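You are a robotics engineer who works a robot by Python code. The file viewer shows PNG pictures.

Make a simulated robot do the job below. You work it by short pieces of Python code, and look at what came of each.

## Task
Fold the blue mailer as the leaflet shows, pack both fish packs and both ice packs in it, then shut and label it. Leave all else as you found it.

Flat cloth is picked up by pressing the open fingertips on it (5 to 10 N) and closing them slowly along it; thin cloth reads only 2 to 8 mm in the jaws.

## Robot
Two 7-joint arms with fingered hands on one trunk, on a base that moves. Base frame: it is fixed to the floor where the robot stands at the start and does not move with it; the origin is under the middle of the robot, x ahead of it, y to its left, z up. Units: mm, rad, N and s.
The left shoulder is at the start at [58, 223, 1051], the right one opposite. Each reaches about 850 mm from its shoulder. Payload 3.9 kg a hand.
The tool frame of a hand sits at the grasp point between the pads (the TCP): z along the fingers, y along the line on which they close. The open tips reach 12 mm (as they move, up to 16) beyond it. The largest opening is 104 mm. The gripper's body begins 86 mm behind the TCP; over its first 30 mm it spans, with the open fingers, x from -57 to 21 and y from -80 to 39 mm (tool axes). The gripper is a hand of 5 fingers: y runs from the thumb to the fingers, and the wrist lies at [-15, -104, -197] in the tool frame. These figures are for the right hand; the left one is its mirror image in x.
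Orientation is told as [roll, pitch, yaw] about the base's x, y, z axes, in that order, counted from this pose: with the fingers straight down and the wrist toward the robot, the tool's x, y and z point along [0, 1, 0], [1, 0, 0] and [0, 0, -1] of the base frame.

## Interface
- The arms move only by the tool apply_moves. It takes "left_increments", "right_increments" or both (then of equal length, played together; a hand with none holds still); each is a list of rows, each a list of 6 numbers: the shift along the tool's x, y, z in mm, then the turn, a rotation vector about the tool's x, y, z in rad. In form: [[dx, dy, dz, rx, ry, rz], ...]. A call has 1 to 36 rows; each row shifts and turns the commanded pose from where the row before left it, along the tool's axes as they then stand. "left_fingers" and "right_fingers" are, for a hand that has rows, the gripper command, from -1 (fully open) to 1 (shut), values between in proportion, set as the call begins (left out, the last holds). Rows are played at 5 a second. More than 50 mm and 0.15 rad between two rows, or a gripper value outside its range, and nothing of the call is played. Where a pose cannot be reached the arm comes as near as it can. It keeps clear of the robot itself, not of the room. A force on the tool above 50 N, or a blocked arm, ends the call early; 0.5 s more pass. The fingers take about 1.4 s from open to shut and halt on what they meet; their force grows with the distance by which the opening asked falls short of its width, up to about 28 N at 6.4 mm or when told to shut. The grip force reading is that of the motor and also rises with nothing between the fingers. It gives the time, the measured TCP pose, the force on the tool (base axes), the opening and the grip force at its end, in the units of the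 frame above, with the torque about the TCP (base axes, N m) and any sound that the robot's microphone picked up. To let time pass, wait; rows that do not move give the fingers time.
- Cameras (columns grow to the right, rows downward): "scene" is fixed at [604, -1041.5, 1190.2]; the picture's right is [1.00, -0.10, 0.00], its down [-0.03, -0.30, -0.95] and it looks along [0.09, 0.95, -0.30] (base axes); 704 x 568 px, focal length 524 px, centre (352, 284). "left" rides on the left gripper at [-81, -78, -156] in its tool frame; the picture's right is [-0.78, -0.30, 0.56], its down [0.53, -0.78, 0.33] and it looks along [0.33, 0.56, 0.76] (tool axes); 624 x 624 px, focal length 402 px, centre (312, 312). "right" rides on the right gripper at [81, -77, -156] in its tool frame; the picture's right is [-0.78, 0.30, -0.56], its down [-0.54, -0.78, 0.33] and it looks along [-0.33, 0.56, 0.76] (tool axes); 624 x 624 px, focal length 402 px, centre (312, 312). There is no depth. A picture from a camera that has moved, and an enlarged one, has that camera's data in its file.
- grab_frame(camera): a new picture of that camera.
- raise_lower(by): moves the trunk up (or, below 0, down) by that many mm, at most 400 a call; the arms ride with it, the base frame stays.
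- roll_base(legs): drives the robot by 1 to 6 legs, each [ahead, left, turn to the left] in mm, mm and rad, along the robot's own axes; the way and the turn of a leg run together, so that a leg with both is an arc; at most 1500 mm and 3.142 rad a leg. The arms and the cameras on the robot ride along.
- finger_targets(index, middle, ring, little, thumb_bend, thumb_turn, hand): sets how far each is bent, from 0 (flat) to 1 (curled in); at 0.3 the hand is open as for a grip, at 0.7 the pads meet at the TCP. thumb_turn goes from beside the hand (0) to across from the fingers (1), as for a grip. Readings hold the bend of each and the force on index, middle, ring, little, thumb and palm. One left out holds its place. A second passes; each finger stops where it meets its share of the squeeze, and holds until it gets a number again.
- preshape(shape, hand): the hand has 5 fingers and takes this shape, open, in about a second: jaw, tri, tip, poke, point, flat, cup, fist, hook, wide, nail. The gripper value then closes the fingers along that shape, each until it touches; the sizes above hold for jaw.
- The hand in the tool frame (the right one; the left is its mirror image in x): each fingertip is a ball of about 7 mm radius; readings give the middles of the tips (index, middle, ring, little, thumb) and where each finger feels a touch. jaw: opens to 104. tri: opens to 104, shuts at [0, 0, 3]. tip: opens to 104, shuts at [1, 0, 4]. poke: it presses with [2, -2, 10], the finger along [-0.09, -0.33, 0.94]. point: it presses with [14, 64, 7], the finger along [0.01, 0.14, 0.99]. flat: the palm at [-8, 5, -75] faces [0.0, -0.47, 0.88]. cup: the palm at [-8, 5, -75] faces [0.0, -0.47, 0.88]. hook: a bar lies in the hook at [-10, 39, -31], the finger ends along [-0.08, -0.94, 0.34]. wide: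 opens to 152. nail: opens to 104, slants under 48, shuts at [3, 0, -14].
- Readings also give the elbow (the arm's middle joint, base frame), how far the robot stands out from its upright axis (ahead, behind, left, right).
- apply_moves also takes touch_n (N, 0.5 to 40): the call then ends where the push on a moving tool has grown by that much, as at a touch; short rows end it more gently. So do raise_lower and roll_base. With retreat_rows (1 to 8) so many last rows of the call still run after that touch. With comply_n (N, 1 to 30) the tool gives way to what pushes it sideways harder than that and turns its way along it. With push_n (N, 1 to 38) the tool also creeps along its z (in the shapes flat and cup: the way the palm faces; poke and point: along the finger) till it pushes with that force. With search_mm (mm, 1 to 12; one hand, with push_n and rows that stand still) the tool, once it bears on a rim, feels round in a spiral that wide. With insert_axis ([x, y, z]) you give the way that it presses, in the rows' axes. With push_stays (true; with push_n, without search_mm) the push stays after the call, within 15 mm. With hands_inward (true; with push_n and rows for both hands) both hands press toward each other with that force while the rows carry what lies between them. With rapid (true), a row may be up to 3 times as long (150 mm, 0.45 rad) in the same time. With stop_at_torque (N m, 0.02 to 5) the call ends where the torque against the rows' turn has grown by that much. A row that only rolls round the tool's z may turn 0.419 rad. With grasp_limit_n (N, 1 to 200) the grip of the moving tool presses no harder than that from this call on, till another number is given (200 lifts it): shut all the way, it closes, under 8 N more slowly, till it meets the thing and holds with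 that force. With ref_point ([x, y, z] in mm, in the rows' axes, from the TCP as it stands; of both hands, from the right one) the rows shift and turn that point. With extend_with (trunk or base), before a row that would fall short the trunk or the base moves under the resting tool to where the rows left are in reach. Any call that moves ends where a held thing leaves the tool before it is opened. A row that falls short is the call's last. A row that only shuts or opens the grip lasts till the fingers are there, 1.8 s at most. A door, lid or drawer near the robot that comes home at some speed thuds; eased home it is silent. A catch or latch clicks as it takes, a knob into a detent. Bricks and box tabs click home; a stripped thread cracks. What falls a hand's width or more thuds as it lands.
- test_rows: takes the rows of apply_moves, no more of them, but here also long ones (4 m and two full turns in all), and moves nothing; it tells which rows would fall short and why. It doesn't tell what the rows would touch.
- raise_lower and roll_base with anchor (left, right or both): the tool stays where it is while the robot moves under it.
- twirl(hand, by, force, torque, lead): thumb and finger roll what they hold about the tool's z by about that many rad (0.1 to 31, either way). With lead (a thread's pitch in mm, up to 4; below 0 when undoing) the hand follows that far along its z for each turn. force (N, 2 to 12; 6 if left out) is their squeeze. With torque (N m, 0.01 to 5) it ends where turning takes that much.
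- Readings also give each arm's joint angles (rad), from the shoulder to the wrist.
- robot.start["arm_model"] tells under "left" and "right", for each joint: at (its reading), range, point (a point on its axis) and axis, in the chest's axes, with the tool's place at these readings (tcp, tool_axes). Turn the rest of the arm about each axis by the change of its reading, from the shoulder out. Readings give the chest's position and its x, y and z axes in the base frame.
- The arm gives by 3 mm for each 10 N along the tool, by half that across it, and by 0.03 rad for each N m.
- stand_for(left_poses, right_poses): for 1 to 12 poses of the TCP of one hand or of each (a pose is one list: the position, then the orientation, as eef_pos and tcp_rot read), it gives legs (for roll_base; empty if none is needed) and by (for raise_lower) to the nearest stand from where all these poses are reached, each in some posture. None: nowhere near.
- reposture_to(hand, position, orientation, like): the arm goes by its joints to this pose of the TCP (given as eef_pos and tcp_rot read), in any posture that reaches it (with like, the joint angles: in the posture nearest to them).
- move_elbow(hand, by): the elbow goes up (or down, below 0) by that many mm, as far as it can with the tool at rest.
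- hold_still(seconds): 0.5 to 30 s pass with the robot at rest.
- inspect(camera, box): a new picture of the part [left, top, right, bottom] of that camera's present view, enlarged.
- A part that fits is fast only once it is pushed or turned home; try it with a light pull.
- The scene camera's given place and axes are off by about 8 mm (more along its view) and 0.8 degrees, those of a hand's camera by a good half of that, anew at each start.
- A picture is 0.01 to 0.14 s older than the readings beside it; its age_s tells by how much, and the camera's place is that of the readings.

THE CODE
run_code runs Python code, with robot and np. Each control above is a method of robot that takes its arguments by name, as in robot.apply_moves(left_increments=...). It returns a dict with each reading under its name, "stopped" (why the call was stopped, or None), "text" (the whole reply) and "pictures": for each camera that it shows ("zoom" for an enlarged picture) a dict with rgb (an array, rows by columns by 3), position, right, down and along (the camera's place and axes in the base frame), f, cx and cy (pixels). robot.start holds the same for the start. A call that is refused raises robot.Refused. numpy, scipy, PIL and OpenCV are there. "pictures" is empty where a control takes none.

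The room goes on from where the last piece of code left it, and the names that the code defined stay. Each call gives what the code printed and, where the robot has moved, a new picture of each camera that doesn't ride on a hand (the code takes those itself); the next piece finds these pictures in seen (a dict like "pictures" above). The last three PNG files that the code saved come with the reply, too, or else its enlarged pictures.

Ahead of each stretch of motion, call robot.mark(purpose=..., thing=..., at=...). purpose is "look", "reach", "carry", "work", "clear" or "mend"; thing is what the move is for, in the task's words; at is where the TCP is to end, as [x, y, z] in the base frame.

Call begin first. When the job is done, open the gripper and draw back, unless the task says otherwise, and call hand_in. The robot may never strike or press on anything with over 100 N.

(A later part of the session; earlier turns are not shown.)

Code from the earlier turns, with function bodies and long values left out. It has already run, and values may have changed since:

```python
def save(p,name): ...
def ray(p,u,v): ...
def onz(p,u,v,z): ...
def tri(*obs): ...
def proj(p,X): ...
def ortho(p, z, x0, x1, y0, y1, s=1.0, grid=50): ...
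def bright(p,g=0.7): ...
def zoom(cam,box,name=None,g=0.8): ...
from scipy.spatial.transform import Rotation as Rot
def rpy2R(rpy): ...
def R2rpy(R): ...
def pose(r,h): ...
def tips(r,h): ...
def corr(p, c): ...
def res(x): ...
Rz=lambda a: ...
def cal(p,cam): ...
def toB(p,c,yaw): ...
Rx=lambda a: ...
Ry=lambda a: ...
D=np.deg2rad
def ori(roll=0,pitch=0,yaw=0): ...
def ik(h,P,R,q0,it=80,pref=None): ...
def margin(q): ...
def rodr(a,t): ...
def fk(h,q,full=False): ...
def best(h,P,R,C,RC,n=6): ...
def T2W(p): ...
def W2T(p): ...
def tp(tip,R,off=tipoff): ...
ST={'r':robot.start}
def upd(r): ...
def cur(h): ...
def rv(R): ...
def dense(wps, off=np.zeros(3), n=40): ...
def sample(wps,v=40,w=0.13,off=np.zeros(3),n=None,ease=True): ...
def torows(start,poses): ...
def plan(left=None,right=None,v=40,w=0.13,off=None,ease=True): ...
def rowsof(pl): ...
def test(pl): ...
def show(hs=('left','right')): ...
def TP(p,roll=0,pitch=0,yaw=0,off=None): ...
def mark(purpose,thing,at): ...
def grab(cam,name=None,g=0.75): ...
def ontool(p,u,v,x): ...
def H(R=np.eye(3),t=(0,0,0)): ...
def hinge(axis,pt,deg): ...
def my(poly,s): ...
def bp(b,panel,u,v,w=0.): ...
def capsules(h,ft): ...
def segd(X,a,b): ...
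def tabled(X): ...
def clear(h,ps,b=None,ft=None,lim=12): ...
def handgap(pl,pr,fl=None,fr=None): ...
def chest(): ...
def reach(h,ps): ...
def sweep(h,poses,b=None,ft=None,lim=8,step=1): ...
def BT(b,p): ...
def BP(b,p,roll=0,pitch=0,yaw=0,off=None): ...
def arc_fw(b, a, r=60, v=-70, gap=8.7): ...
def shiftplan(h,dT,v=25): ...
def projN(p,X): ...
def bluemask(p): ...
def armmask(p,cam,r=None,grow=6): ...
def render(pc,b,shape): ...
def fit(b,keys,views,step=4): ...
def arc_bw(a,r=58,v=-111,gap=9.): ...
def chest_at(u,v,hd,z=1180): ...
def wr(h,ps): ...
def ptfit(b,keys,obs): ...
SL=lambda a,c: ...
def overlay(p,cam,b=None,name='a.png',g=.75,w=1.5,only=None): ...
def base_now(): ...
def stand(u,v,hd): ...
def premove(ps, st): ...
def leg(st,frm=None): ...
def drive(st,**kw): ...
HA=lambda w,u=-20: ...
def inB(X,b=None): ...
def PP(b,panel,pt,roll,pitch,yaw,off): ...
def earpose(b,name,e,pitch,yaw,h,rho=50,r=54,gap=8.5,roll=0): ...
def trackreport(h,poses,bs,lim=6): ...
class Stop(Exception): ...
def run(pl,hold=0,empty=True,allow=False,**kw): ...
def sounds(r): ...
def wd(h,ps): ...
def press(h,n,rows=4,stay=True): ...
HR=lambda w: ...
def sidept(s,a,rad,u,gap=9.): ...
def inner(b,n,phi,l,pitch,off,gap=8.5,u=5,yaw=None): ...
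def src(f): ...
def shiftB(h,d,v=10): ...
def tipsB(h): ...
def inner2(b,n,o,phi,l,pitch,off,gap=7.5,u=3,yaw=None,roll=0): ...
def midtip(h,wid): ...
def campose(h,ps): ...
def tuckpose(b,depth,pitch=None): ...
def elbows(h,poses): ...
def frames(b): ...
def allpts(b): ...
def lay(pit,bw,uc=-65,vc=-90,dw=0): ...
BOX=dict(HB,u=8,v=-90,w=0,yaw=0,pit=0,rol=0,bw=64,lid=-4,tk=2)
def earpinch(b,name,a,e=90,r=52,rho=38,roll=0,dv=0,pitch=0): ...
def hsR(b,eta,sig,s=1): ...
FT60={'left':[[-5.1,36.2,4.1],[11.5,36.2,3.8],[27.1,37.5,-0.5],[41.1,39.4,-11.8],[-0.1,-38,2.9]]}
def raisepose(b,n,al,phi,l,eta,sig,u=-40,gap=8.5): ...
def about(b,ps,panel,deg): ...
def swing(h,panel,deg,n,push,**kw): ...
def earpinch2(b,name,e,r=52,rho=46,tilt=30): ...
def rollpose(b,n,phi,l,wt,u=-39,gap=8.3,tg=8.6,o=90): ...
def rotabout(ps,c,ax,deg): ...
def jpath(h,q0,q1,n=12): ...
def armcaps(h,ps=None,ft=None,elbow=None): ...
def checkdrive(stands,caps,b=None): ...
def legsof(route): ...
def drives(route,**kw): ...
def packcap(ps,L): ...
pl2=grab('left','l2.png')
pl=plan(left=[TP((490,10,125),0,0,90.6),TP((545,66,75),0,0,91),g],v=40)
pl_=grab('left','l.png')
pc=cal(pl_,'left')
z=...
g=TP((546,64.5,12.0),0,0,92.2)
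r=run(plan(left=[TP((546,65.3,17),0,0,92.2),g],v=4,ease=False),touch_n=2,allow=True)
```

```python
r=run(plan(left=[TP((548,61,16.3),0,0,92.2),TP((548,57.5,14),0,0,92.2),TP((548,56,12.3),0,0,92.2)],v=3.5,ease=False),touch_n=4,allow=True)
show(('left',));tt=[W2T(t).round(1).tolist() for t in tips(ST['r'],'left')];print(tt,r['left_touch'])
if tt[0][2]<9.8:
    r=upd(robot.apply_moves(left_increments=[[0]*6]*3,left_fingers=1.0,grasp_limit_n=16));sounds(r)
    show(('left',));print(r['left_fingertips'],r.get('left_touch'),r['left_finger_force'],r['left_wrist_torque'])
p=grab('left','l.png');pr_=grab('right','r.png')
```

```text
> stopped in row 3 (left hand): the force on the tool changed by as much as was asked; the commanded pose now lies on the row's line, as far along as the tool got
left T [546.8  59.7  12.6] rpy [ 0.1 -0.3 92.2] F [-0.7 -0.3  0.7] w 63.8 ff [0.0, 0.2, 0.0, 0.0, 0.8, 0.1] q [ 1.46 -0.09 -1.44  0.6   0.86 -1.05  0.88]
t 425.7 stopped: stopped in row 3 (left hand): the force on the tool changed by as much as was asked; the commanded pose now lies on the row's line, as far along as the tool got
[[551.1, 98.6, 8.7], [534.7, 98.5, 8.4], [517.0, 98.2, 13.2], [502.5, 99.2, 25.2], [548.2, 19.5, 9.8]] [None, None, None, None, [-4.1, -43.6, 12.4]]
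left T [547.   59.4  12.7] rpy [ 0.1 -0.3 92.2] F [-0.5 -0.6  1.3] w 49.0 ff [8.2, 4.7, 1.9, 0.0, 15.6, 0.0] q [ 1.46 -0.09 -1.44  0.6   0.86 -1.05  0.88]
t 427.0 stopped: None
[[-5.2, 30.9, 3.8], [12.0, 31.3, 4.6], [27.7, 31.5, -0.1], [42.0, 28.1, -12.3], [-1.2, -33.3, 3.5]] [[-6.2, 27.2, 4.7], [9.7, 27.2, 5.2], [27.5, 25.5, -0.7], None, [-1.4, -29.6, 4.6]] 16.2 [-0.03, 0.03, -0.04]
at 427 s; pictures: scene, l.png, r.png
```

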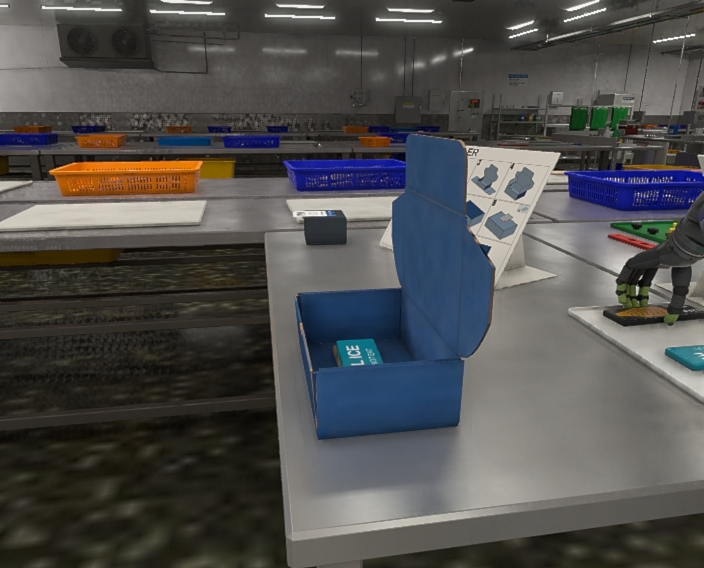

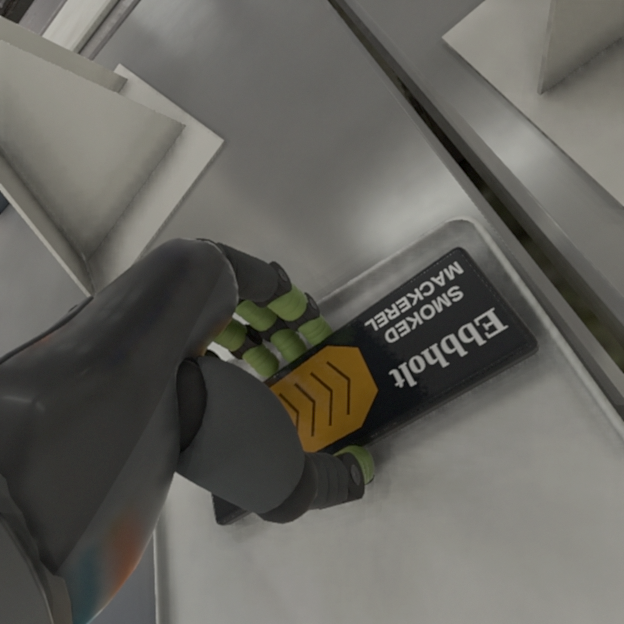

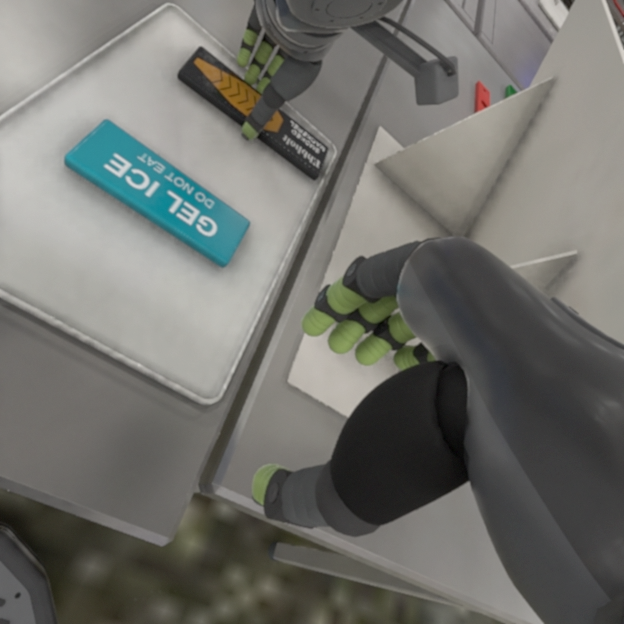

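```python
P,R=cur('left');t=W2T(P)
LC=TP((385,15,130),0,0,90)
lp=sample([cur('left'),(T2W(t+[0,-3,40]),R),TP((480,40,118),0,0,91),LC],v=26)
N=len(lp);rp=[cur('right')]*3+sample([cur('right'),TP((580,-205,115),0,0,90.3),TP((532,-135,62),0,0,90.5)],n=N-3)
pa=dict(left=lp,right=rp)
print([handgap(a,b)[0] for a,b in zip(pa['left'],pa['right'])]);test(pa)
if min(handgap(a,b)[0] for a,b in zip(pa['left'],pa['right']))>30:
    mark('carry','mackerel fish pack',LC[0])
    r=run(pa,empty=False,allow=True)
    show();print(W2T(np.array(r['left_elbow'])).round(0),W2T(np.array(r['right_elbow'])).round(0),r['left_touch'])
    pl_=grab('left','l.png');pr_=grab('right','r.png')
```

```text
[132.7, 137.8, 145.5, 145.7, 138.2, 131.1, 120.9, 115.6, 116.2, 108.2, 105.9]
TEST 11 every row is in reach
left fingertips at the last pose, as now bent (base frame): [[1054.0, -261.0, 978.0], [1037.0, -262.0, 978.0], [1021.0, -264.0, 982.0], [1007.0, -268.0, 994.0], [1054.0, -326.0, 979.0]]
right fingertips at the last pose, as now bent (base frame): [[1199.0, -392.0, 911.0], [1216.0, -391.0, 912.0], [1232.0, -390.0, 915.0], [1247.0, -387.0, 927.0], [1212.0, -471.0, 912.0]]
left T [385.2  12.  130. ] rpy [ 0.   0.2 90. ] F [-0.1 -0.6 -1.2] w 47.6 ff [8.6, 4.8, 2.1, 0.0, 15.6, 0.1] q [ 1.56  0.49 -1.31  1.31  0.98 -1.32  0.82]
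right T [ 529.1 -136.2   61.6] rpy [ 0.2  0.1 90.5] F [-0.2  0.4  0. ] w 64.3 ff [0.0, 0.0, 0.1, 0.0, 0.0, 0.1] q [ 1.54  0.34 -1.55  1.78  0.84 -1.49  1.46]
t 429.7 stopped: None
[ 170. -315.  273.] [ 842. -299.  261.] [[-6.9, 26.8, 4.2], [10.9, 26.3, 3.3], [27.2, 25.5, 0.0], None, [-0.6, -30.1, 2.8]]
at 430 s; pictures: scene, l.png, r.png
```

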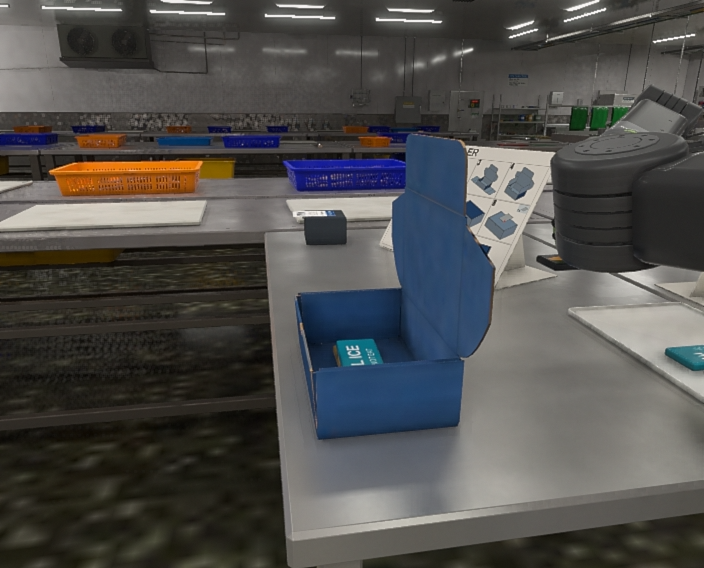

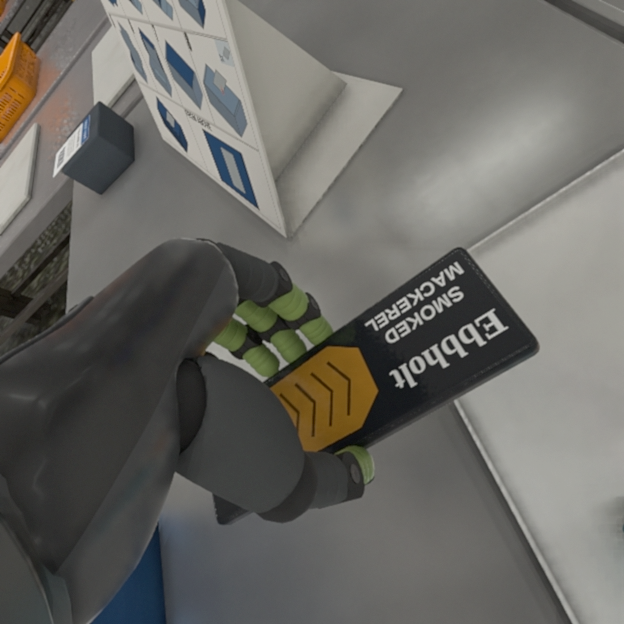

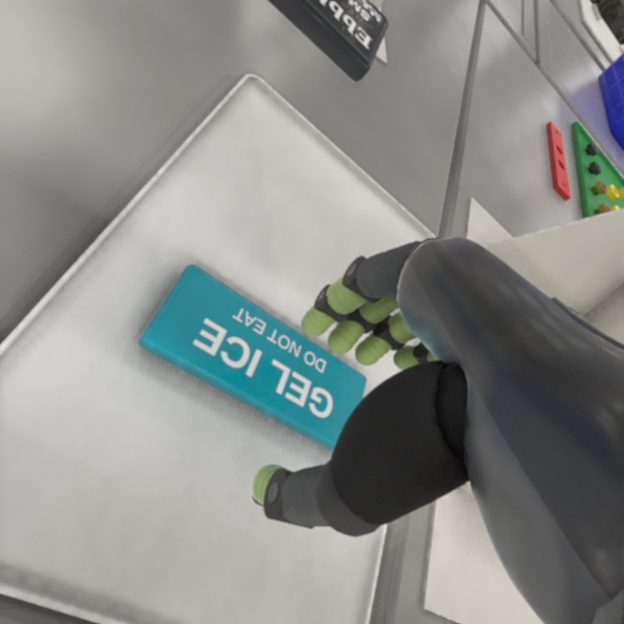

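```python
pc=cal(pr_,'right');z=T2W([0,0,12])[2]
Q={nm:W2T(onz(pc,*px,z)) for nm,px in dict(a=(190,263),b=(138,341),c=(369,377),d=(335,445)).items()}
for k,v in Q.items(): print(k,v.round(1))
cv_=(Q['a'][1]+Q['b'][1]+Q['c'][1]+Q['d'][1])/4;cu_=(Q['a'][0]+Q['c'][0])/2
yw=np.rad2deg(np.arctan2(Q['c'][1]-Q['a'][1]+Q['d'][1]-Q['b'][1],Q['c'][0]-Q['a'][0]+Q['d'][0]-Q['b'][0]));print(cu_,cv_,yw)
assert abs(cv_+106)<4 and abs(cu_-526)<6 and abs(yw)<3
g=TP((cu_,cv_,12.0),0,0,90+yw)
mark('reach','ice pack',g[0])
r=run(plan(right=[TP((cu_,cv_-2,42),0,0,90+yw),TP((cu_,cv_,22),0,0,90+yw)],v=18),empty=False)
r=run(plan(right=[g],v=5,ease=False),touch_n=3,allow=True,empty=False)
show(('right',));tt=[W2T(t).round(1).tolist() for t in tips(ST['r'],'right')];print(tt,W2T(np.array(r['right_elbow'])).round(0))
if tt[0][2]<10.5:
    r=upd(robot.apply_moves(right_increments=[[0]*6]*3,right_fingers=1.0,grasp_limit_n=16));sounds(r)
    show();print(r['right_fingertips'],r.get('right_touch'),r['right_finger_force'],r['right_wrist_torque'])
p=grab('right','r.png')
```

```text
a [455.1 -79.6  12. ]
b [ 455.1 -134.3   12. ]
c [594.1 -76.4  12. ]
d [ 582.4 -130.5   12. ]
524.6029521503939 -105.18537256164817 1.4925067400112422
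right T [ 526.5 -106.2   11.3] rpy [-0.1 -0.1 91.3] F [ 0.2 -0.2  1.3] w 64.3 ff [0.5, 0.1, 0.1, 0.0, 0.4, 0.0] q [ 1.48  0.3  -1.61  1.65  0.77 -1.36  1.41]
t 432.2 stopped: None
[[519.5, -67.2, 7.6], [536.8, -67.3, 7.9], [552.4, -66.6, 12.0], [566.7, -64.8, 23.4], [527.3, -146.5, 8.1]] [ 832. -300.  236.]
left T [385.   12.1 130. ] rpy [-0.1  0.1 90. ] F [ 0.7  0.8 -0.5] w 47.9 ff [8.4, 4.8, 2.5, 0.1, 15.8, 0.0] q [ 1.58  0.49 -1.34  1.31  1.   -1.31  0.83]
right T [ 526.8 -106.3   12.9] rpy [-0.1 -0.1 91.4] F [ 0.7 -2.   1.7] w 50.3 ff [9.4, 3.1, 2.3, 0.1, 13.6, 0.1] q [ 1.48  0.3  -1.61  1.65  0.77 -1.36  1.41]
t 433.4 stopped: None
[[5.8, 32.0, 4.4], [-11.0, 31.6, 4.4], [-28.2, 31.9, -0.7], [-42.3, 29.9, -12.3], [1.6, -34.3, 2.9]] [[6.7, 29.6, 6.3], [-10.5, 26.6, 4.5], [-27.7, 27.1, -0.4], None, [0.6, -28.9, 2.9]] 16.0 [0.05, 0.01, -0.01]
at 433 s; pictures: scene, r.png
```

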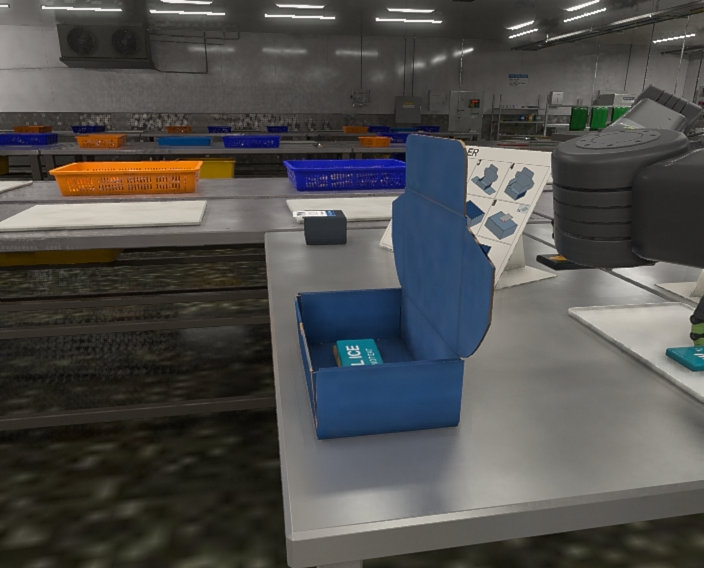

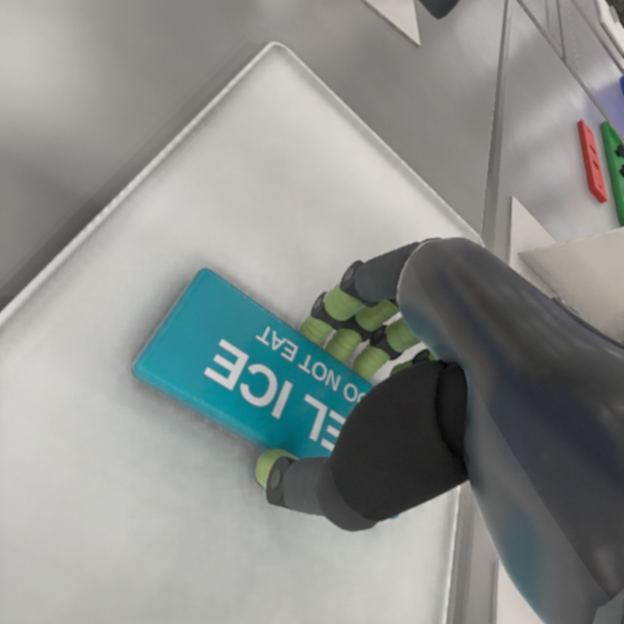

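```python
P,R=cur('right');t=W2T(P)
LC=TP((362,-150,140),0,0,90);RC_=TP((640,-250,140),0,0,90)
rp=sample([cur('right'),(T2W(t+[0,-5,40]),R),TP((585,-185,118),0,0,90.5),RC_],v=28)
N=len(rp);lp=[cur('left')]*2+sample([cur('left'),LC],n=N-2);pl=dict(left=lp,right=rp)
g_=[handgap(a,b)[0] for a,b in zip(pl['left'],pl['right'])];print(g_);test(pl)
assert min(g_)>30
mark('carry','ice pack',RC_[0])
r=run(pl,empty=False,allow=True)
show();print(W2T(np.array(r['left_elbow'])).round(0),W2T(np.array(r['right_elbow'])).round(0),r['right_touch'])
ok=r['stopped'] is None and r['right_gripper_width']>45 and r['left_gripper_width']>45
route=[(480,-810,90),(-60,-860,50),(-540,-640,5),(-610,-76,0)]
checkdrive(route,armcaps('left')+armcaps('right')+packcap(cur('left'),180)+packcap(cur('right'),150));print(ok)
```

```text
[97.3, 91.4, 84.7, 81.1, 74.3, 72.6, 75.6, 82.8, 93.4, 99.7]
TEST 10 every row is in reach
left fingertips at the last pose, as now bent (base frame): [[1044.0, -425.0, 988.0], [1027.0, -426.0, 988.0], [1011.0, -428.0, 992.0], [995.0, -432.0, 1004.0], [1044.0, -491.0, 988.0]]
right fingertips at the last pose, as now bent (base frame): [[1317.0, -504.0, 989.0], [1334.0, -503.0, 989.0], [1351.0, -502.0, 993.0], [1365.0, -502.0, 1005.0], [1327.0, -570.0, 990.0]]
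left T [ 361.2 -149.5  139.5] rpy [ 0.1 -0.1 90.2] F [-0.1  0.3 -1.3] w 47.8 ff [8.1, 5.1, 3.0, 0.0, 16.3, 0.0] q [ 1.54  0.83 -1.29  2.05  1.01 -1.54  1.16]
right T [ 640.7 -247.7  139.3] rpy [-0.1  0.4 89.9] F [-0.3 -0.1 -0.8] w 48.4 ff [8.5, 5.0, 2.2, 0.0, 15.7, 0.0] q [ 1.67  0.73 -1.4   2.34  1.08 -1.7   1.54]
t 435.9 stopped: None
[  75. -378.  271.] [ 956. -358.  301.] [[6.0, 26.8, 4.8], [-10.4, 26.6, 4.1], [-26.5, 26.5, -0.4], None, [-1.0, -29.4, 2.5]]
{'box': (31, 'pack', 3, 5), 'leg': (362, 0, 0)}
True
at 436 s; pictures: scene
```

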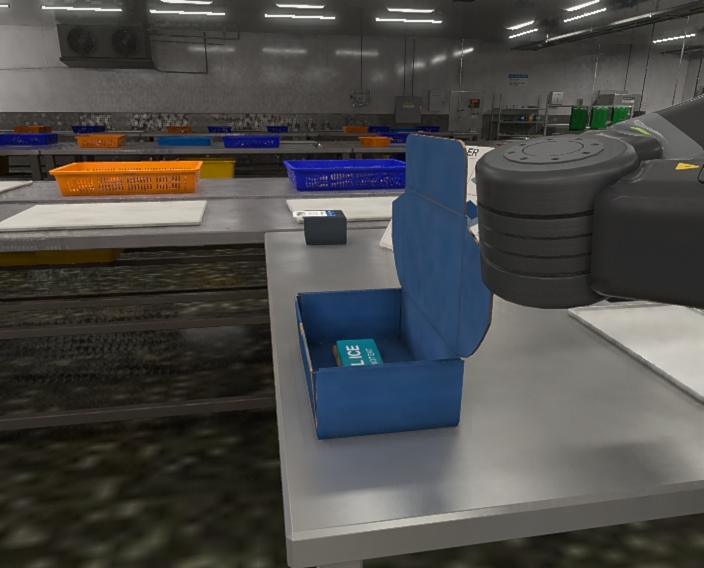

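```python
PIN=np.array([0,-0.5,3.5])
def flappinch(b,h,s,d,beta,skew):
    sg=1 if h=='left' else -1;A=frames(b)['dL' if h=='left' else 'dR'];Q=A[:3,:3]
    y=-Q[:,2];z=-np.cos(D(beta))*Q[:,0]-np.sin(D(beta))*sg*Q[:,1]
    y,z=y*np.cos(D(skew))+z*np.sin(D(skew)),z*np.cos(D(skew))-y*np.sin(D(skew))
    R=np.stack([np.cross(y,z),y,z],1);p=(A@np.array([161+s,sg*(116+d),0,1]))[:3]
    return p-R@PIN,R
def tuckpinch(b,h,v,d,beta,skew):
    A=frames(b)['tk'];Q=A[:3,:3];sg=1 if h=='left' else -1
    y=-Q[:,2];z=-np.cos(D(beta))*Q[:,0]-np.sin(D(beta))*sg*Q[:,1]
    y,z=y*np.cos(D(skew))+z*np.sin(D(skew)),z*np.cos(D(skew))-y*np.sin(D(skew))
    R=np.stack([np.cross(y,z),y,z],1);p=(A@np.array([317+d,v,0,1]))[:3]
    return p-R@PIN,R
FTS={'right':[[6,8.5,4],[-11,8.5,4],[-27,8.5,0],[-42,10,-12],[0,-9.5,3]]};FTS['left']=[[-a,b,c] for a,b,c in FTS['right']]
def notip(o): return {k:v for k,v in o.items() if not (k[-2:] in('dL','dR') and k.split('-')[0][-1]=='3')}
for stu in (-560,-610):
  st=(stu,-76,0);print('stand',st)
  for beta in (40,55):
    for nm,phi,th,sk in (('flat',0,2,-5),('45',45,2,5),('90',92,2,20),('sw',92,42,20)):
        b=dict(BOX,dL=phi,dR=phi,lid=th,tk=62)
        pl_,pr_=flappinch(b,'left',100,55,beta,sk),flappinch(b,'right',100,55,beta,sk)
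        q=premove(pr_,st)
        print(beta,nm,'gap',handgap(pl_,pr_,FTS['left'],FTS['right']),'wd',wd('right',q),reach('right',q)[:2] if reach('right',q) else None,notip(clear('right',pr_,b,FTS['right'],lim=10)) if stu==-560 else '')
```

```text
stand (-560, -76, 0)
40 flat gap (319.2, 'index3', 'index3') wd 507 (1.11, [1.38, 0.79, -1.08, 1.41, 1.41, -0.85, 0.79]) {'index2-dR': 5.1, 'thumb2-dR': 7.9}
40 45 gap (232.3, 'cam', 'cam') wd 418 (0.49, [1.12, 0.6, -0.72, 1.82, 0.55, -1.52, 1.73]) {'thumb2-dR': 4.6, 'index2-dR': 7.6}
40 90 gap (55.3, 'wrist', 'wrist') wd 434 (0.09, [0.88, -0.27, -0.2, 1.75, -0.59, -1.92, 1.64]) {'thumb2-dR': -1.6}
40 sw gap (55.3, 'wrist', 'wrist') wd 361 (0.3, [0.21, -0.1, -0.41, 2.05, -0.9, -1.04, 2.21]) {'little3-oR': -7.8, 'little3-sR': -5.1, 'little3-eFR': -4.4, 'little3-iR': -2.1, 'thumb2-dR': -1.6, 'ring3-sR': 1.6, 'ring3-oR': 1.7, 'ring3-iR': 1.7, 'little2-oR': 2.9, 'little2-sR': 3.2, 'ring3-eFR': 5.5, 'little2-eFR': 6.4, 'ring2-oR': 7.7, 'ring2-sR': 7.7, 'little2-iR': 8.9}
55 flat gap (321.6, 'index3', 'index3') wd 514 (1.09, [1.35, 0.85, -1.16, 1.37, 1.77, -0.62, 0.65]) {'index2-dR': 5.0, 'thumb2-dR': 7.8}
55 45 gap (282.6, 'thumb3', 'thumb3') wd 394 (0.59, [0.97, 0.7, -0.7, 1.92, 0.47, -1.22, 1.92]) {'thumb2-dR': 4.5, 'index2-dR': 7.7}
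55 90 gap (52.8, 'wrist', 'wrist') wd 399 (0.25, [0.73, -0.15, -0.34, 1.9, -0.56, -1.72, 1.83]) {'thumb2-dR': -1.1}
55 sw gap (52.8, 'wrist', 'wrist') wd 392 (0.31, [0.13, -0.09, -0.39, 1.93, -1.29, -0.74, 2.65]) {'little3-oR': -6.5, 'little3-eFR': -3.8, 'little3-sR': -2.0, 'little3-iR': -1.8, 'thumb2-dR': -1.1, 'ring3-sR': 1.1, 'ring3-oR': 1.2, 'ring3-iR': 1.7, 'little2-oR': 3.1, 'little2-sR': 5.4, 'ring3-eFR': 6.5, 'little2-eFR': 6.6, 'ring2-oR': 6.8, 'ring2-sR': 6.9, 'little2-iR': 9.1}
stand (-610, -76, 0)
40 flat gap (319.2, 'index3', 'index3') wd 556 (0.84, [1.21, 0.44, -0.48, 1.12, 1.08, -1.15, 0.5]) 
40 45 gap (232.3, 'cam', 'cam') wd 468 (0.52, [1.08, 0.4, -0.55, 1.6, 0.42, -1.49, 1.51]) 
40 90 gap (55.3, 'wrist', 'wrist') wd 482 (0.18, [0.99, -0.22, -0.19, 1.53, -0.5, -1.82, 1.73]) 
40 sw gap (55.3, 'wrist', 'wrist') wd 403 (0.29, [1.58, 0.47, -2.0, 1.89, 0.01, -1.71, -2.71]) 
55 flat gap (321.6, 'index3', 'index3') wd 563 (0.95, [1.19, 0.55, -0.63, 1.07, 1.48, -0.92, 0.48]) 
55 45 gap (282.6, 'thumb3', 'thumb3') wd 444 (0.8, [0.94, 0.49, -0.52, 1.71, 0.42, -1.21, 1.67]) 
55 90 gap (52.8, 'wrist', 'wrist') wd 446 (0.33, [0.87, -0.02, -0.42, 1.7, -0.39, -1.67, 2.0]) 
55 sw gap (52.8, 'wrist', 'wrist') wd 432 (0.28, [0.26, -0.13, -0.33, 1.76, -1.28, -0.7, 2.68])
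at 436 s; pictures: none, as the robot has not moved
```

```python
for stu in (-580,-610):
  st=(stu,-76,0);print('stand',st)
  for beta in (15,35):
    for phi,sk in ((0,0),(30,-5),(60,5),(90,15),(112,25)):
        b=dict(BOX,tk=phi);pr_=tuckpinch(b,'right',-45,52,beta,sk);q=premove(pr_,st);rr=reach('right',q)
        print(beta,phi,'wd',wd('right',q),rr[:2] if rr else None,{k:v for k,v in clear('right',pr_,b,FTS['right'],lim=8).items() if not k.endswith('3-tk')} if stu==-580 else '')
  for nm,phi,th,sk in (('flat',0,2,0),('72',72,2,17),('90',93,2,38),('sw',93,50,38)):
        b=dict(BOX,dL=phi,dR=phi,lid=th,tk=62);pr_=flappinch(b,'right',112,48,45,sk);q=premove(pr_,st);rr=reach('right',q)
        print(nm,'wd',wd('right',q),rr[:2] if rr else None)
```

```text
stand (-580, -76, 0)
15 0 wd 572 (0.55, [1.69, 0.2, -0.94, 1.0, 0.98, -1.46, 0.74]) {'index2-tk': 6.3, 'thumb2-tk': 6.3}
15 30 wd 438 (0.78, [1.42, 0.47, -1.01, 1.74, 0.4, -1.2, 1.14]) {'index2-tk': 5.0, 'little2-tk': 7.3, 'thumb2-tk': 7.9}
15 60 wd 395 (0.59, [0.91, 0.31, -0.65, 1.92, -0.13, -0.96, 0.86]) {'thumb2-tk': 4.5, 'index2-tk': 7.6}
15 90 wd 410 (0.34, [0.49, -0.07, -0.27, 1.86, -0.11, -0.29, 0.14]) {'thumb2-tk': 0.7}
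15 112 wd 447 None {'thumb2-tk': -3.2}
35 0 wd 555 (0.74, [1.57, 0.34, -0.86, 1.13, 1.16, -1.27, 0.84]) {'thumb2-tk': 6.2, 'index2-tk': 6.4}
35 30 wd 440 (0.65, [1.02, 0.25, -0.41, 1.73, 0.49, -1.07, 0.72]) {'index2-tk': 5.1, 'little2-tk': 7.2, 'thumb2-tk': 7.9}
35 60 wd 415 (0.68, [0.82, 0.36, -0.48, 1.84, 0.41, -0.6, 0.57]) {'thumb2-tk': 4.6, 'index2-tk': 7.6}
35 90 wd 434 (0.76, [0.74, 0.46, -0.62, 1.75, -0.49, -0.09, 1.23]) {'thumb2-tk': 0.7}
35 112 wd 464 (0.48, [0.54, 0.08, -0.18, 1.62, 1.96, -0.44, -1.81]) {'thumb2-tk': -3.9}
flat wd 545 (0.78, [1.18, 0.47, -0.44, 1.19, 1.19, -1.23, 0.53])
72 wd 430 (0.33, [1.2, 0.49, -0.82, 1.77, 0.44, -1.68, 2.16])
90 wd 429 (0.21, [0.89, -0.13, -0.11, 1.78, -0.15, -1.79, 1.69])
sw wd 379 (0.26, [0.1, -0.14, -0.14, 1.98, -0.41, -0.38, 1.85])
stand (-610, -76, 0)
15 0 wd 600 (0.49, [1.71, 0.09, -0.81, 0.76, 0.86, -1.42, 0.59]) 
15 30 wd 467 (0.89, [1.56, 0.49, -1.21, 1.61, 0.47, -1.06, 1.24]) 
15 60 wd 424 (0.72, [1.01, 0.37, -0.76, 1.8, -0.12, -0.89, 0.99]) 
15 90 wd 438 (0.78, [0.84, 0.4, -0.83, 1.74, -0.89, -0.59, 1.49]) 
15 112 wd 474 None 
35 0 wd 584 (0.6, [1.56, 0.2, -0.67, 0.91, 1.01, -1.3, 0.68]) 
35 30 wd 470 (0.8, [1.18, 0.4, -0.67, 1.59, 0.57, -0.88, 0.89]) 
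35 60 wd 445 (0.79, [0.91, 0.39, -0.56, 1.71, 0.42, -0.51, 0.63]) 
35 90 wd 463 (0.82, [0.79, 0.42, -0.61, 1.62, -0.56, -0.02, 1.29]) 
35 112 wd 492 (0.37, [0.62, -0.03, -0.07, 1.48, 1.88, -0.56, -1.83]) 
flat wd 575 (0.91, [1.34, 0.51, -0.73, 0.98, 1.41, -1.07, 0.46])
72 wd 459 (0.32, [0.95, -0.07, -0.16, 1.64, -0.19, -1.68, 1.49])
90 wd 459 (0.29, [0.95, -0.11, -0.11, 1.64, -0.12, -1.72, 1.71])
sw wd 404 (0.32, [0.2, -0.08, -0.16, 1.88, -0.5, -0.39, 2.0])
at 436 s; pictures: none, as the robot has not moved
```

```python
route=[(480,-810,90),(-60,-860,50),(-540,-640,5),(-595,-76,0)]
mark('carry','mackerel fish pack and ice pack',T2W([-105,93,140]))
r=drives(route[:3]);print(r['stopped'])
if r['stopped'] is None: r=drive(route[3])
show()
pl_=grab('left');pr_=grab('right')
ON=['base','fw','bw','lid','tk','dL','dR','sL','sR']
overlay(pl_,'left',BOX,'a.png',only=ON);overlay(pr_,'right',BOX,'b.png',only=ON)
P,R=cur('left');pc=cal(pl_,'left');z=P[2]+1
for px in ((461,244),(541,349),(217,525)): print((R.T@(onz(pc,*px,z)-P)).round(1))
P,R=cur('right');pc=cal(pr_,'right');z=P[2]+1
for px in ((203,266),(130,372)): print((R.T@(onz(pc,*px,z)-P)).round(1))
```

```text
base T [-536.3 -667.4] 5.7
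None
base T [-597.4  -79.4] 0.6
left T [-109.4   94.9  140.1] rpy [0.1 0.  0.9] F [-0.4 -0.3 -0.6] w 47.2 ff [8.4, 4.5, 1.7, 0.0, 14.7, 0.0] q [ 1.54  0.83 -1.29  2.05  1.01 -1.54  1.16]
right T [-204.4 -187.5  139.8] rpy [-0.1  0.1  0.6] F [ 0.2  0.2 -1.8] w 48.0 ff [8.6, 5.2, 1.3, 0.0, 15.0, 0.0] q [ 1.67  0.73 -1.4   2.34  1.08 -1.7   1.54]
t 447.1 stopped: None
[-82.9  24.8  -1.1]
[-83.8 -29.8  -1.1]
[ 79.7 -33.2  -0.9]
[69.  27.2 -1.1]
[ 70.9 -28.   -1. ]
at 447 s; pictures: scene, a.png, b.png
```

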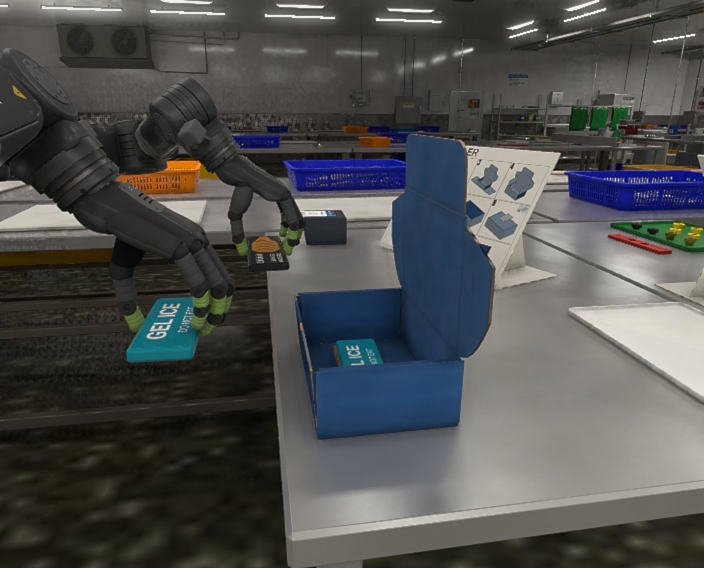

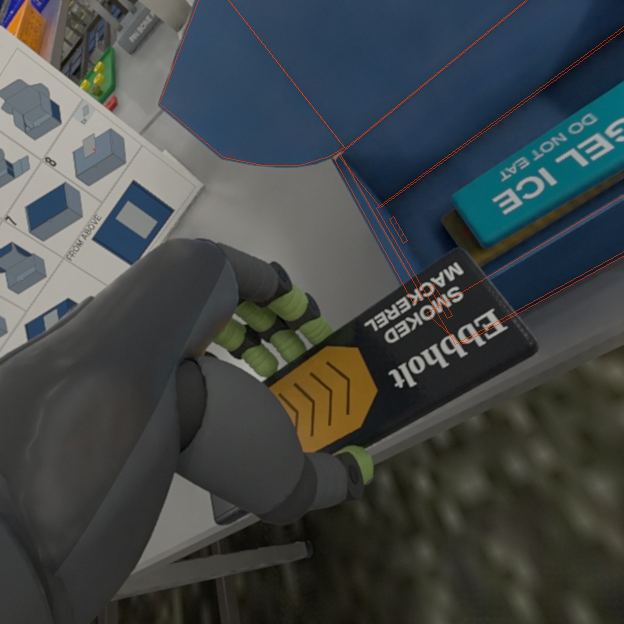

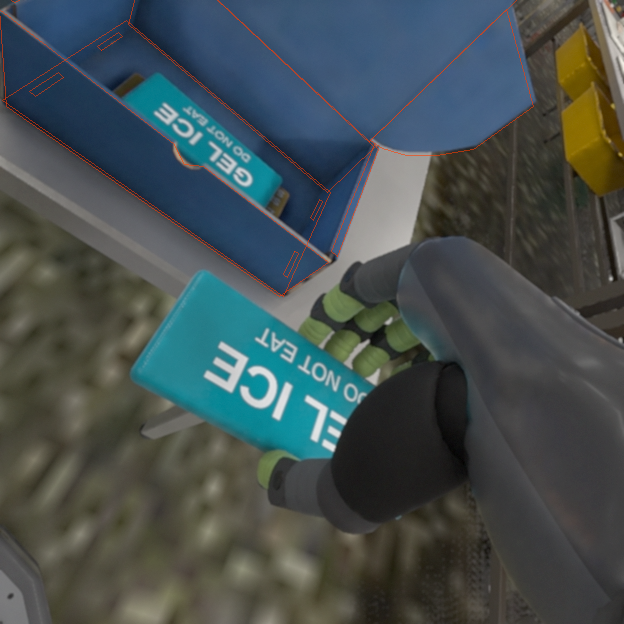

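```python
g=BP(BOX,(-4,2,32),0,0,-0.6)
mark('carry','mackerel fish pack',g[0])
pl=plan(left=[BP(BOX,(-22,45,135),0,0,0),BP(BOX,(-5,3,100),0,0,-0.6),BP(BOX,(-4,2,47),0,0,-0.6)],v=26)
sweep('left',pl['left'],lim=14);print(min(handgap(a,cur('right')) for a in pl['left']),[inB(p[0]).tolist() for p in pl['left']])
assert min(handgap(a,cur('right')) for a in pl['left'])[0]>25
r=run(pl,empty=False)
r=run(plan(left=[g],v=5,ease=False),touch_n=2.5,allow=True,empty=False)
show(('left',));print(tipsB('left'))
pl_=grab('left','l.png');pr_=grab('right','r.png')
```

```text
clearance left {}
(59.9, 'cam', 'middle1') [[-114.7, 162.7, 140.1], [-96.9, 145.0, 139.9], [-79.8, 126.6, 139.6], [-63.5, 107.4, 139.0], [-48.3, 87.5, 138.1], [-34.3, 66.6, 136.8], [-21.9, 44.8, 135.0], [-12.8, 23.6, 125.8], [-6.3, 6.2, 109.0], [-4.5, 2.4, 84.7], [-4.0, 2.0, 59.6], [-4.0, 2.0, 47.0]]
  > stopped in row 4 (left hand): the force on the tool changed by as much as was asked; the commanded pose now lies on the row's line, as far along as the tool got
left T [ 11.5 -74.8  36.4] rpy [ 0.1 -0.4 -0.5] F [ 0.3  0.1 -0.6] w 47.2 ff [8.2, 5.2, 1.7, 0.1, 15.1, 0.0] q [ 1.44  0.22 -1.44  1.33  0.78 -1.31  1.14]
t 452.0 stopped: stopped in row 4 (left hand): the force on the tool changed by as much as was asked; the commanded pose now lies on the row's line, as far along as the tool got
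[[27.2, -5.7, 32.8], [27.7, 11.6, 32.6], [29.1, 28.4, 37.1], [23.8, 44.1, 48.6], [-37.6, 1.4, 33.6]]
at 452 s; pictures: scene, l.png, r.png
```

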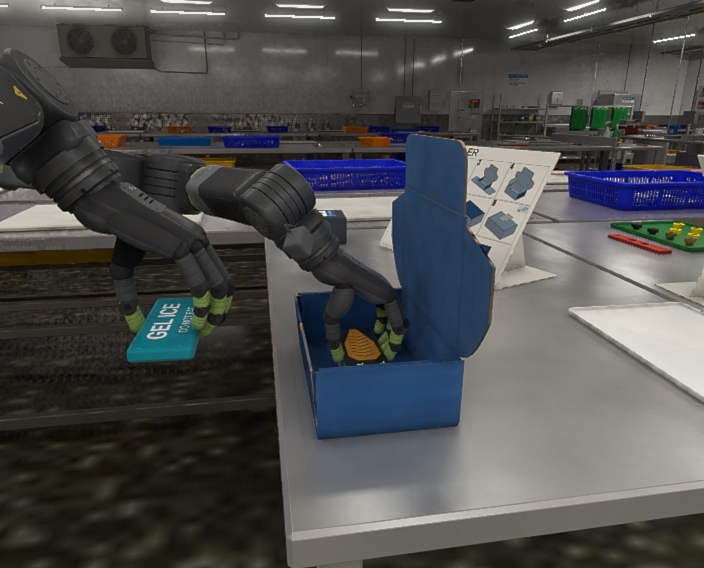

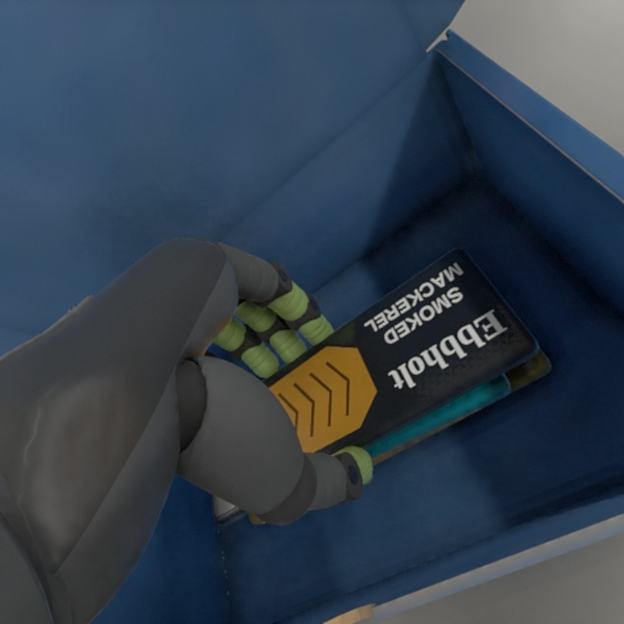

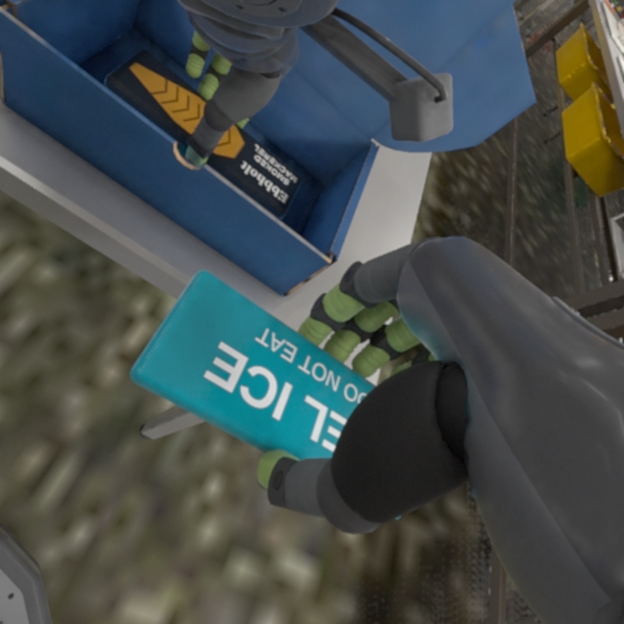

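```python
def back(ps,d): return ps[0]-ps[1][:,2]*d,ps[1]
def slerpp(a,b,t): return a[0]+(b[0]-a[0])*t,(Rot.from_rotvec(rv(b[1]@a[1].T)*t).as_matrix()@a[1])
P,R=cur('left')
LW=back(flappinch(BOX,'left',112,48,45,0),80);print(inB(LW[0]))
Rm=slerpp((P,R),LW,0.35)[1];Rm2=slerpp((P,R),LW,0.8)[1]
lp=sample([cur('left'),(P+[0,0,70],R),(T2W(BT(BOX,(-15,60,150))),slerpp((P,R),LW,0.1)[1]),(T2W(BT(BOX,(-10,185,205))),Rm),(T2W(BT(BOX,(30,245,240))),Rm2),LW],v=42,w=.14)
N=len(lp)
rp=[cur('right')]*3+sample([cur('right'),BP(BOX,(-60,-35,138),0,0,0),BP(BOX,(-8,-2,112),0,0,0)],n=N-3)
pa=dict(left=lp,right=rp)
print([handgap(a,b,FT60['left'])[0] for a,b in zip(lp,rp)]);sweep('left',lp,lim=20,ft=FT60['left']);sweep('right',rp,lim=20);test(pa);print([inB(p[0]).tolist() for p in rp])
```

```text
[ 74.5 223.  250.3]
[62.4, 75.3, 94.9, 110.8, 121.2, 113.3, 119.6, 140.7, 175.6, 194.5, 173.7, 160.9]
 clearance left {'middle1-lid': (14.0, 1), 'ring1-lid': (14.5, 1), 'middle2-lid': (15.5, 1), 'ring2-lid': (16.0, 1), 'middle1-bw': (19.9, 0)}
 clearance right {}
TEST 12 every row is in reach
left fingertips at the last pose, as now bent (base frame): [[779.0, -185.0, 1104.0], [778.0, -172.0, 1091.0], [777.0, -158.0, 1083.0], [772.0, -139.0, 1080.0], [713.0, -185.0, 1098.0]]
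right fingertips at the last pose, as now bent (base frame): [[713.0, -401.0, 961.0], [715.0, -418.0, 961.0], [717.0, -434.0, 965.0], [714.0, -450.0, 977.0], [649.0, -413.0, 962.0]]
[[-219.7, -110.6, 139.7], [-219.7, -110.6, 139.7], [-219.7, -110.6, 139.7], [-205.4, -105.0, 139.7], [-177.2, -93.3, 139.6], [-149.3, -80.9, 139.5], [-121.8, -67.7, 139.2], [-94.6, -53.8, 138.8], [-67.7, -39.3, 138.2], [-41.8, -24.2, 133.4], [-19.0, -9.5, 119.6], [-8.0, -2.0, 112.0]]
at 452 s; pictures: scene
```

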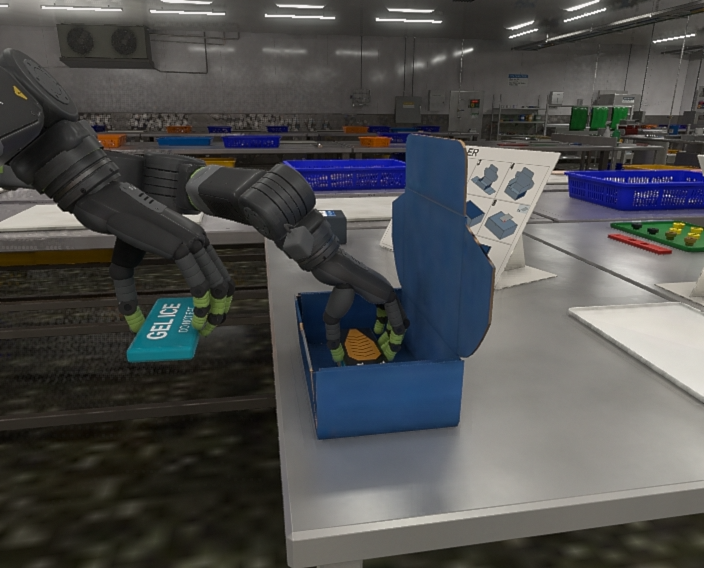

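```python
mark('clear','mackerel fish pack',LW[0])
r=upd(robot.apply_moves(left_increments=[[0]*6],left_fingers=-0.22));sounds(r)
print(r['left_gripper_width'],r['left_finger forces'])
r=run(pa,empty=False)
g=BP(BOX,(-5.5,1,44),0,0,0)
mark('carry','ice pack',g[0])
r=run(plan(right=[BP(BOX,(-5.5,1,90),0,0,0),BP(BOX,(-5.5,1,58),0,0,0)],v=22),empty=False)
r=run(plan(right=[g],v=5,ease=False),touch_n=2.5,allow=True,empty=False)
show();print(tipsB('right'))
pl_=grab('left');pr_=grab('right','r.png');overlay(pl_,'left',BOX,'a.png',only=ON)
```

```text
62.4 [0.0, 0.0, 0.0, 0.1, 0.0, 0.0]
  > stopped in row 3 (right hand): the force on the tool changed by as much as was asked; the commanded pose now lies on the row's line, as far along as the tool got
left T [ 90.2 148.2 248.7] rpy [-45.3  -1.5   0.2] F [-1.2  0.7 -1.2] w 62.1 ff [0.0, 0.0, 0.1, 0.0, 0.0, 0.0] q [ 1.51  0.62 -0.88  0.94  1.62 -1.13  0.42]
right T [  9.2 -73.1  47.8] rpy [-0.1  0.   0.2] F [ 0.   0.5 -0.7] w 48.4 ff [8.6, 4.6, 1.7, 0.0, 14.9, 0.0] q [ 1.53  0.24 -1.53  1.35  0.86 -1.3   1.21]
t 459.4 stopped: stopped in row 3 (right hand): the force on the tool changed by as much as was asked; the commanded pose now lies on the row's line, as far along as the tool got
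[[25.6, 8.9, 43.9], [26.4, -8.6, 44.1], [26.9, -23.6, 47.7], [22.3, -38.5, 60.3], [-40.0, 1.5, 44.8]]
at 459 s; pictures: scene, r.png, a.png
```

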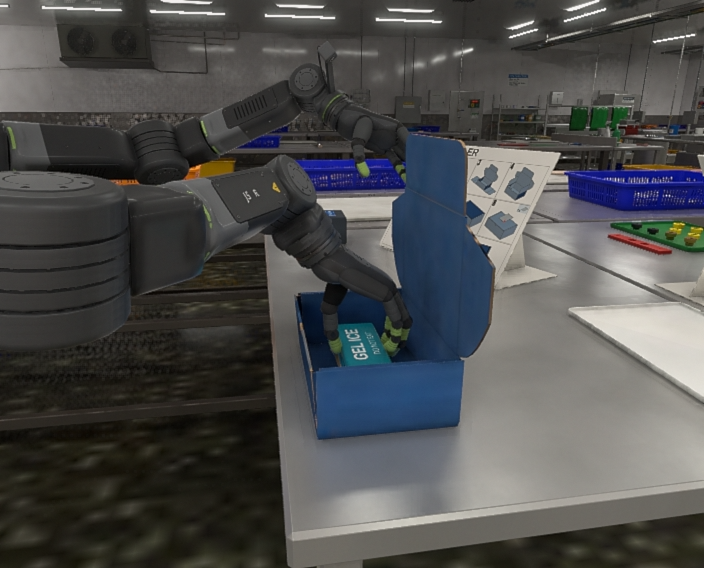

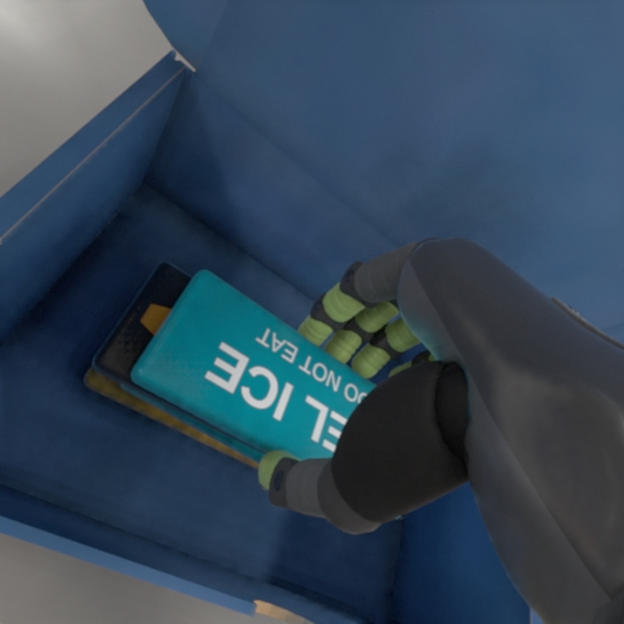

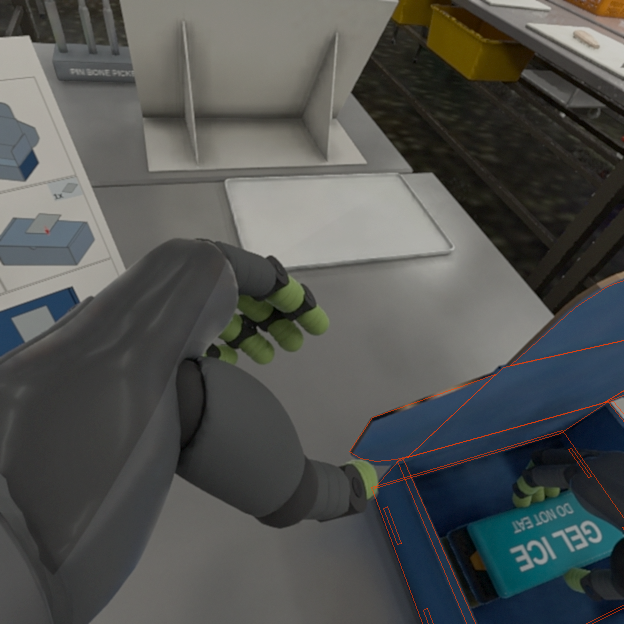

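```python
P,R=cur('right')
TV,TD,TB=-45,52,32
G=tuckpinch(BOX,'right',TV,TD,TB,0);PG=back(G,62);print(inB(G[0]),inB(PG[0]))
wp=[(P+[0,0,60],R),(T2W(BT(BOX,(-22,-25,190))),slerpp((P,R),PG,.3)[1]),(T2W(BT(BOX,(-10,-65,300))),slerpp((P,R),PG,.8)[1]),(T2W(BT(BOX,(28,-80,342))),PG[1]),PG]
pr1=plan(right=wp,v=42,w=.14)
sweep('right',pr1['right'],lim=22,ft=FT60['right']);test(pr1);print(min(handgap(cur('left'),b) for b in pr1['right']))
sk=lambda phi: np.interp(phi,[0,30,55,85,112],[0,-5,3,22,44])
PH=np.r_[np.arange(6,85,6),85,92,99,106,112]
seq=[tuckpinch(dict(BOX,tk=p),'right',TV,TD,TB,sk(p)) for p in PH]
for p,e,ps in list(zip(PH,elbows('right',pr1['right']+[G]+seq)[-len(seq):],seq))[::2]: print(p,e,wd('right',ps),inB(ps[0]))
FTO=[list(x) for x in FTS['right']];FTO[4]=[0,-60,2]
print(clear('right',seq[-1],dict(BOX,tk=112),FTO,lim=25))
test(dict(right=pr1['right']+[G]+seq))
```

```text
[ 72.2 -46.9 290.1] [ 69.4 -79.7 342.6]
 clearance right {'middle1-lid': (15.8, 1), 'ring1-lid': (16.5, 1), 'middle2-lid': (17.3, 1), 'ring2-lid': (18.0, 1), 'ring3-tk': (18.0, 7), 'middle3-tk': (20.3, 7), 'ring2-tk': (21.4, 6), 'middle2-tk': (21.6, 6)}
TEST 10 every row is in reach
right fingertips at the last pose, as now bent (base frame): [[796.0, -474.0, 1197.0], [799.0, -489.0, 1188.0], [801.0, -504.0, 1183.0], [798.0, -524.0, 1185.0], [732.0, -486.0, 1191.0]]
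(152.9, 'thumb3', 'cam')
6 ([-262.0, -415.0, 312.0], 0, [1.69, 0.43, -1.17, 1.19, 1.25, -1.05, 0.93]) 545 [ 67.3 -46.9 289.7]
18 ([-276.0, -449.0, 282.0], 0, [1.59, 0.54, -1.15, 1.47, 0.94, -0.9, 1.12]) 494 [ 56.  -46.9 287. ]
30 ([-289.0, -464.0, 238.0], 0, [1.43, 0.59, -1.09, 1.66, 0.55, -0.81, 1.28]) 455 [ 45.6 -46.9 281.9]
42 ([-300.0, -469.0, 204.0], 0, [1.29, 0.61, -1.01, 1.74, 0.35, -0.72, 1.28]) 438 [ 36.7 -46.9 275. ]
54 ([-313.0, -468.0, 167.0], 0, [1.15, 0.6, -0.93, 1.78, 0.14, -0.61, 1.26]) 428 [ 29.4 -46.8 266.5]
66 ([-323.0, -469.0, 149.0], 0, [1.07, 0.6, -0.89, 1.79, 0.05, -0.51, 1.19]) 426 [ 24.1 -46.8 256.8]
78 ([-332.0, -467.0, 133.0], 0, [1.01, 0.59, -0.86, 1.79, -0.04, -0.41, 1.13]) 427 [ 21.  -46.7 246.2]
85 ([-337.0, -464.0, 123.0], 0, [0.97, 0.58, -0.83, 1.78, -0.09, -0.36, 1.08]) 429 [ 20.1 -46.6 239.8]
99 ([-340.0, -464.0, 118.0], 0, [0.95, 0.58, -0.84, 1.77, -0.16, -0.32, 1.01]) 431 [ 20.9 -46.4 227.2]
112 ([-343.0, -459.0, 110.0], 0, [0.92, 0.56, -0.84, 1.75, -0.24, -0.31, 0.94]) 435 [ 24.2 -46.2 215.9]
{'middle3-tk': -2.3, 'index3-tk': -2.0, 'ring3-tk': 0.6, 'little3-tk': 9.9, 'index2-tk': 12.2, 'middle2-tk': 16.6, 'thumb2-tk': 18.2, 'ring2-tk': 18.8, 'thumb3-tk': 22.9, 'thumb1-tk': 23.1, 'little2-tk': 23.4}
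TEST 30 every row is in reach
right fingertips at the last pose, as now bent (base frame): [[725.0, -435.0, 1094.0], [735.0, -449.0, 1099.0], [740.0, -464.0, 1104.0], [738.0, -483.0, 1108.0], [714.0, -467.0, 1038.0]]
at 459 s; pictures: scene
```

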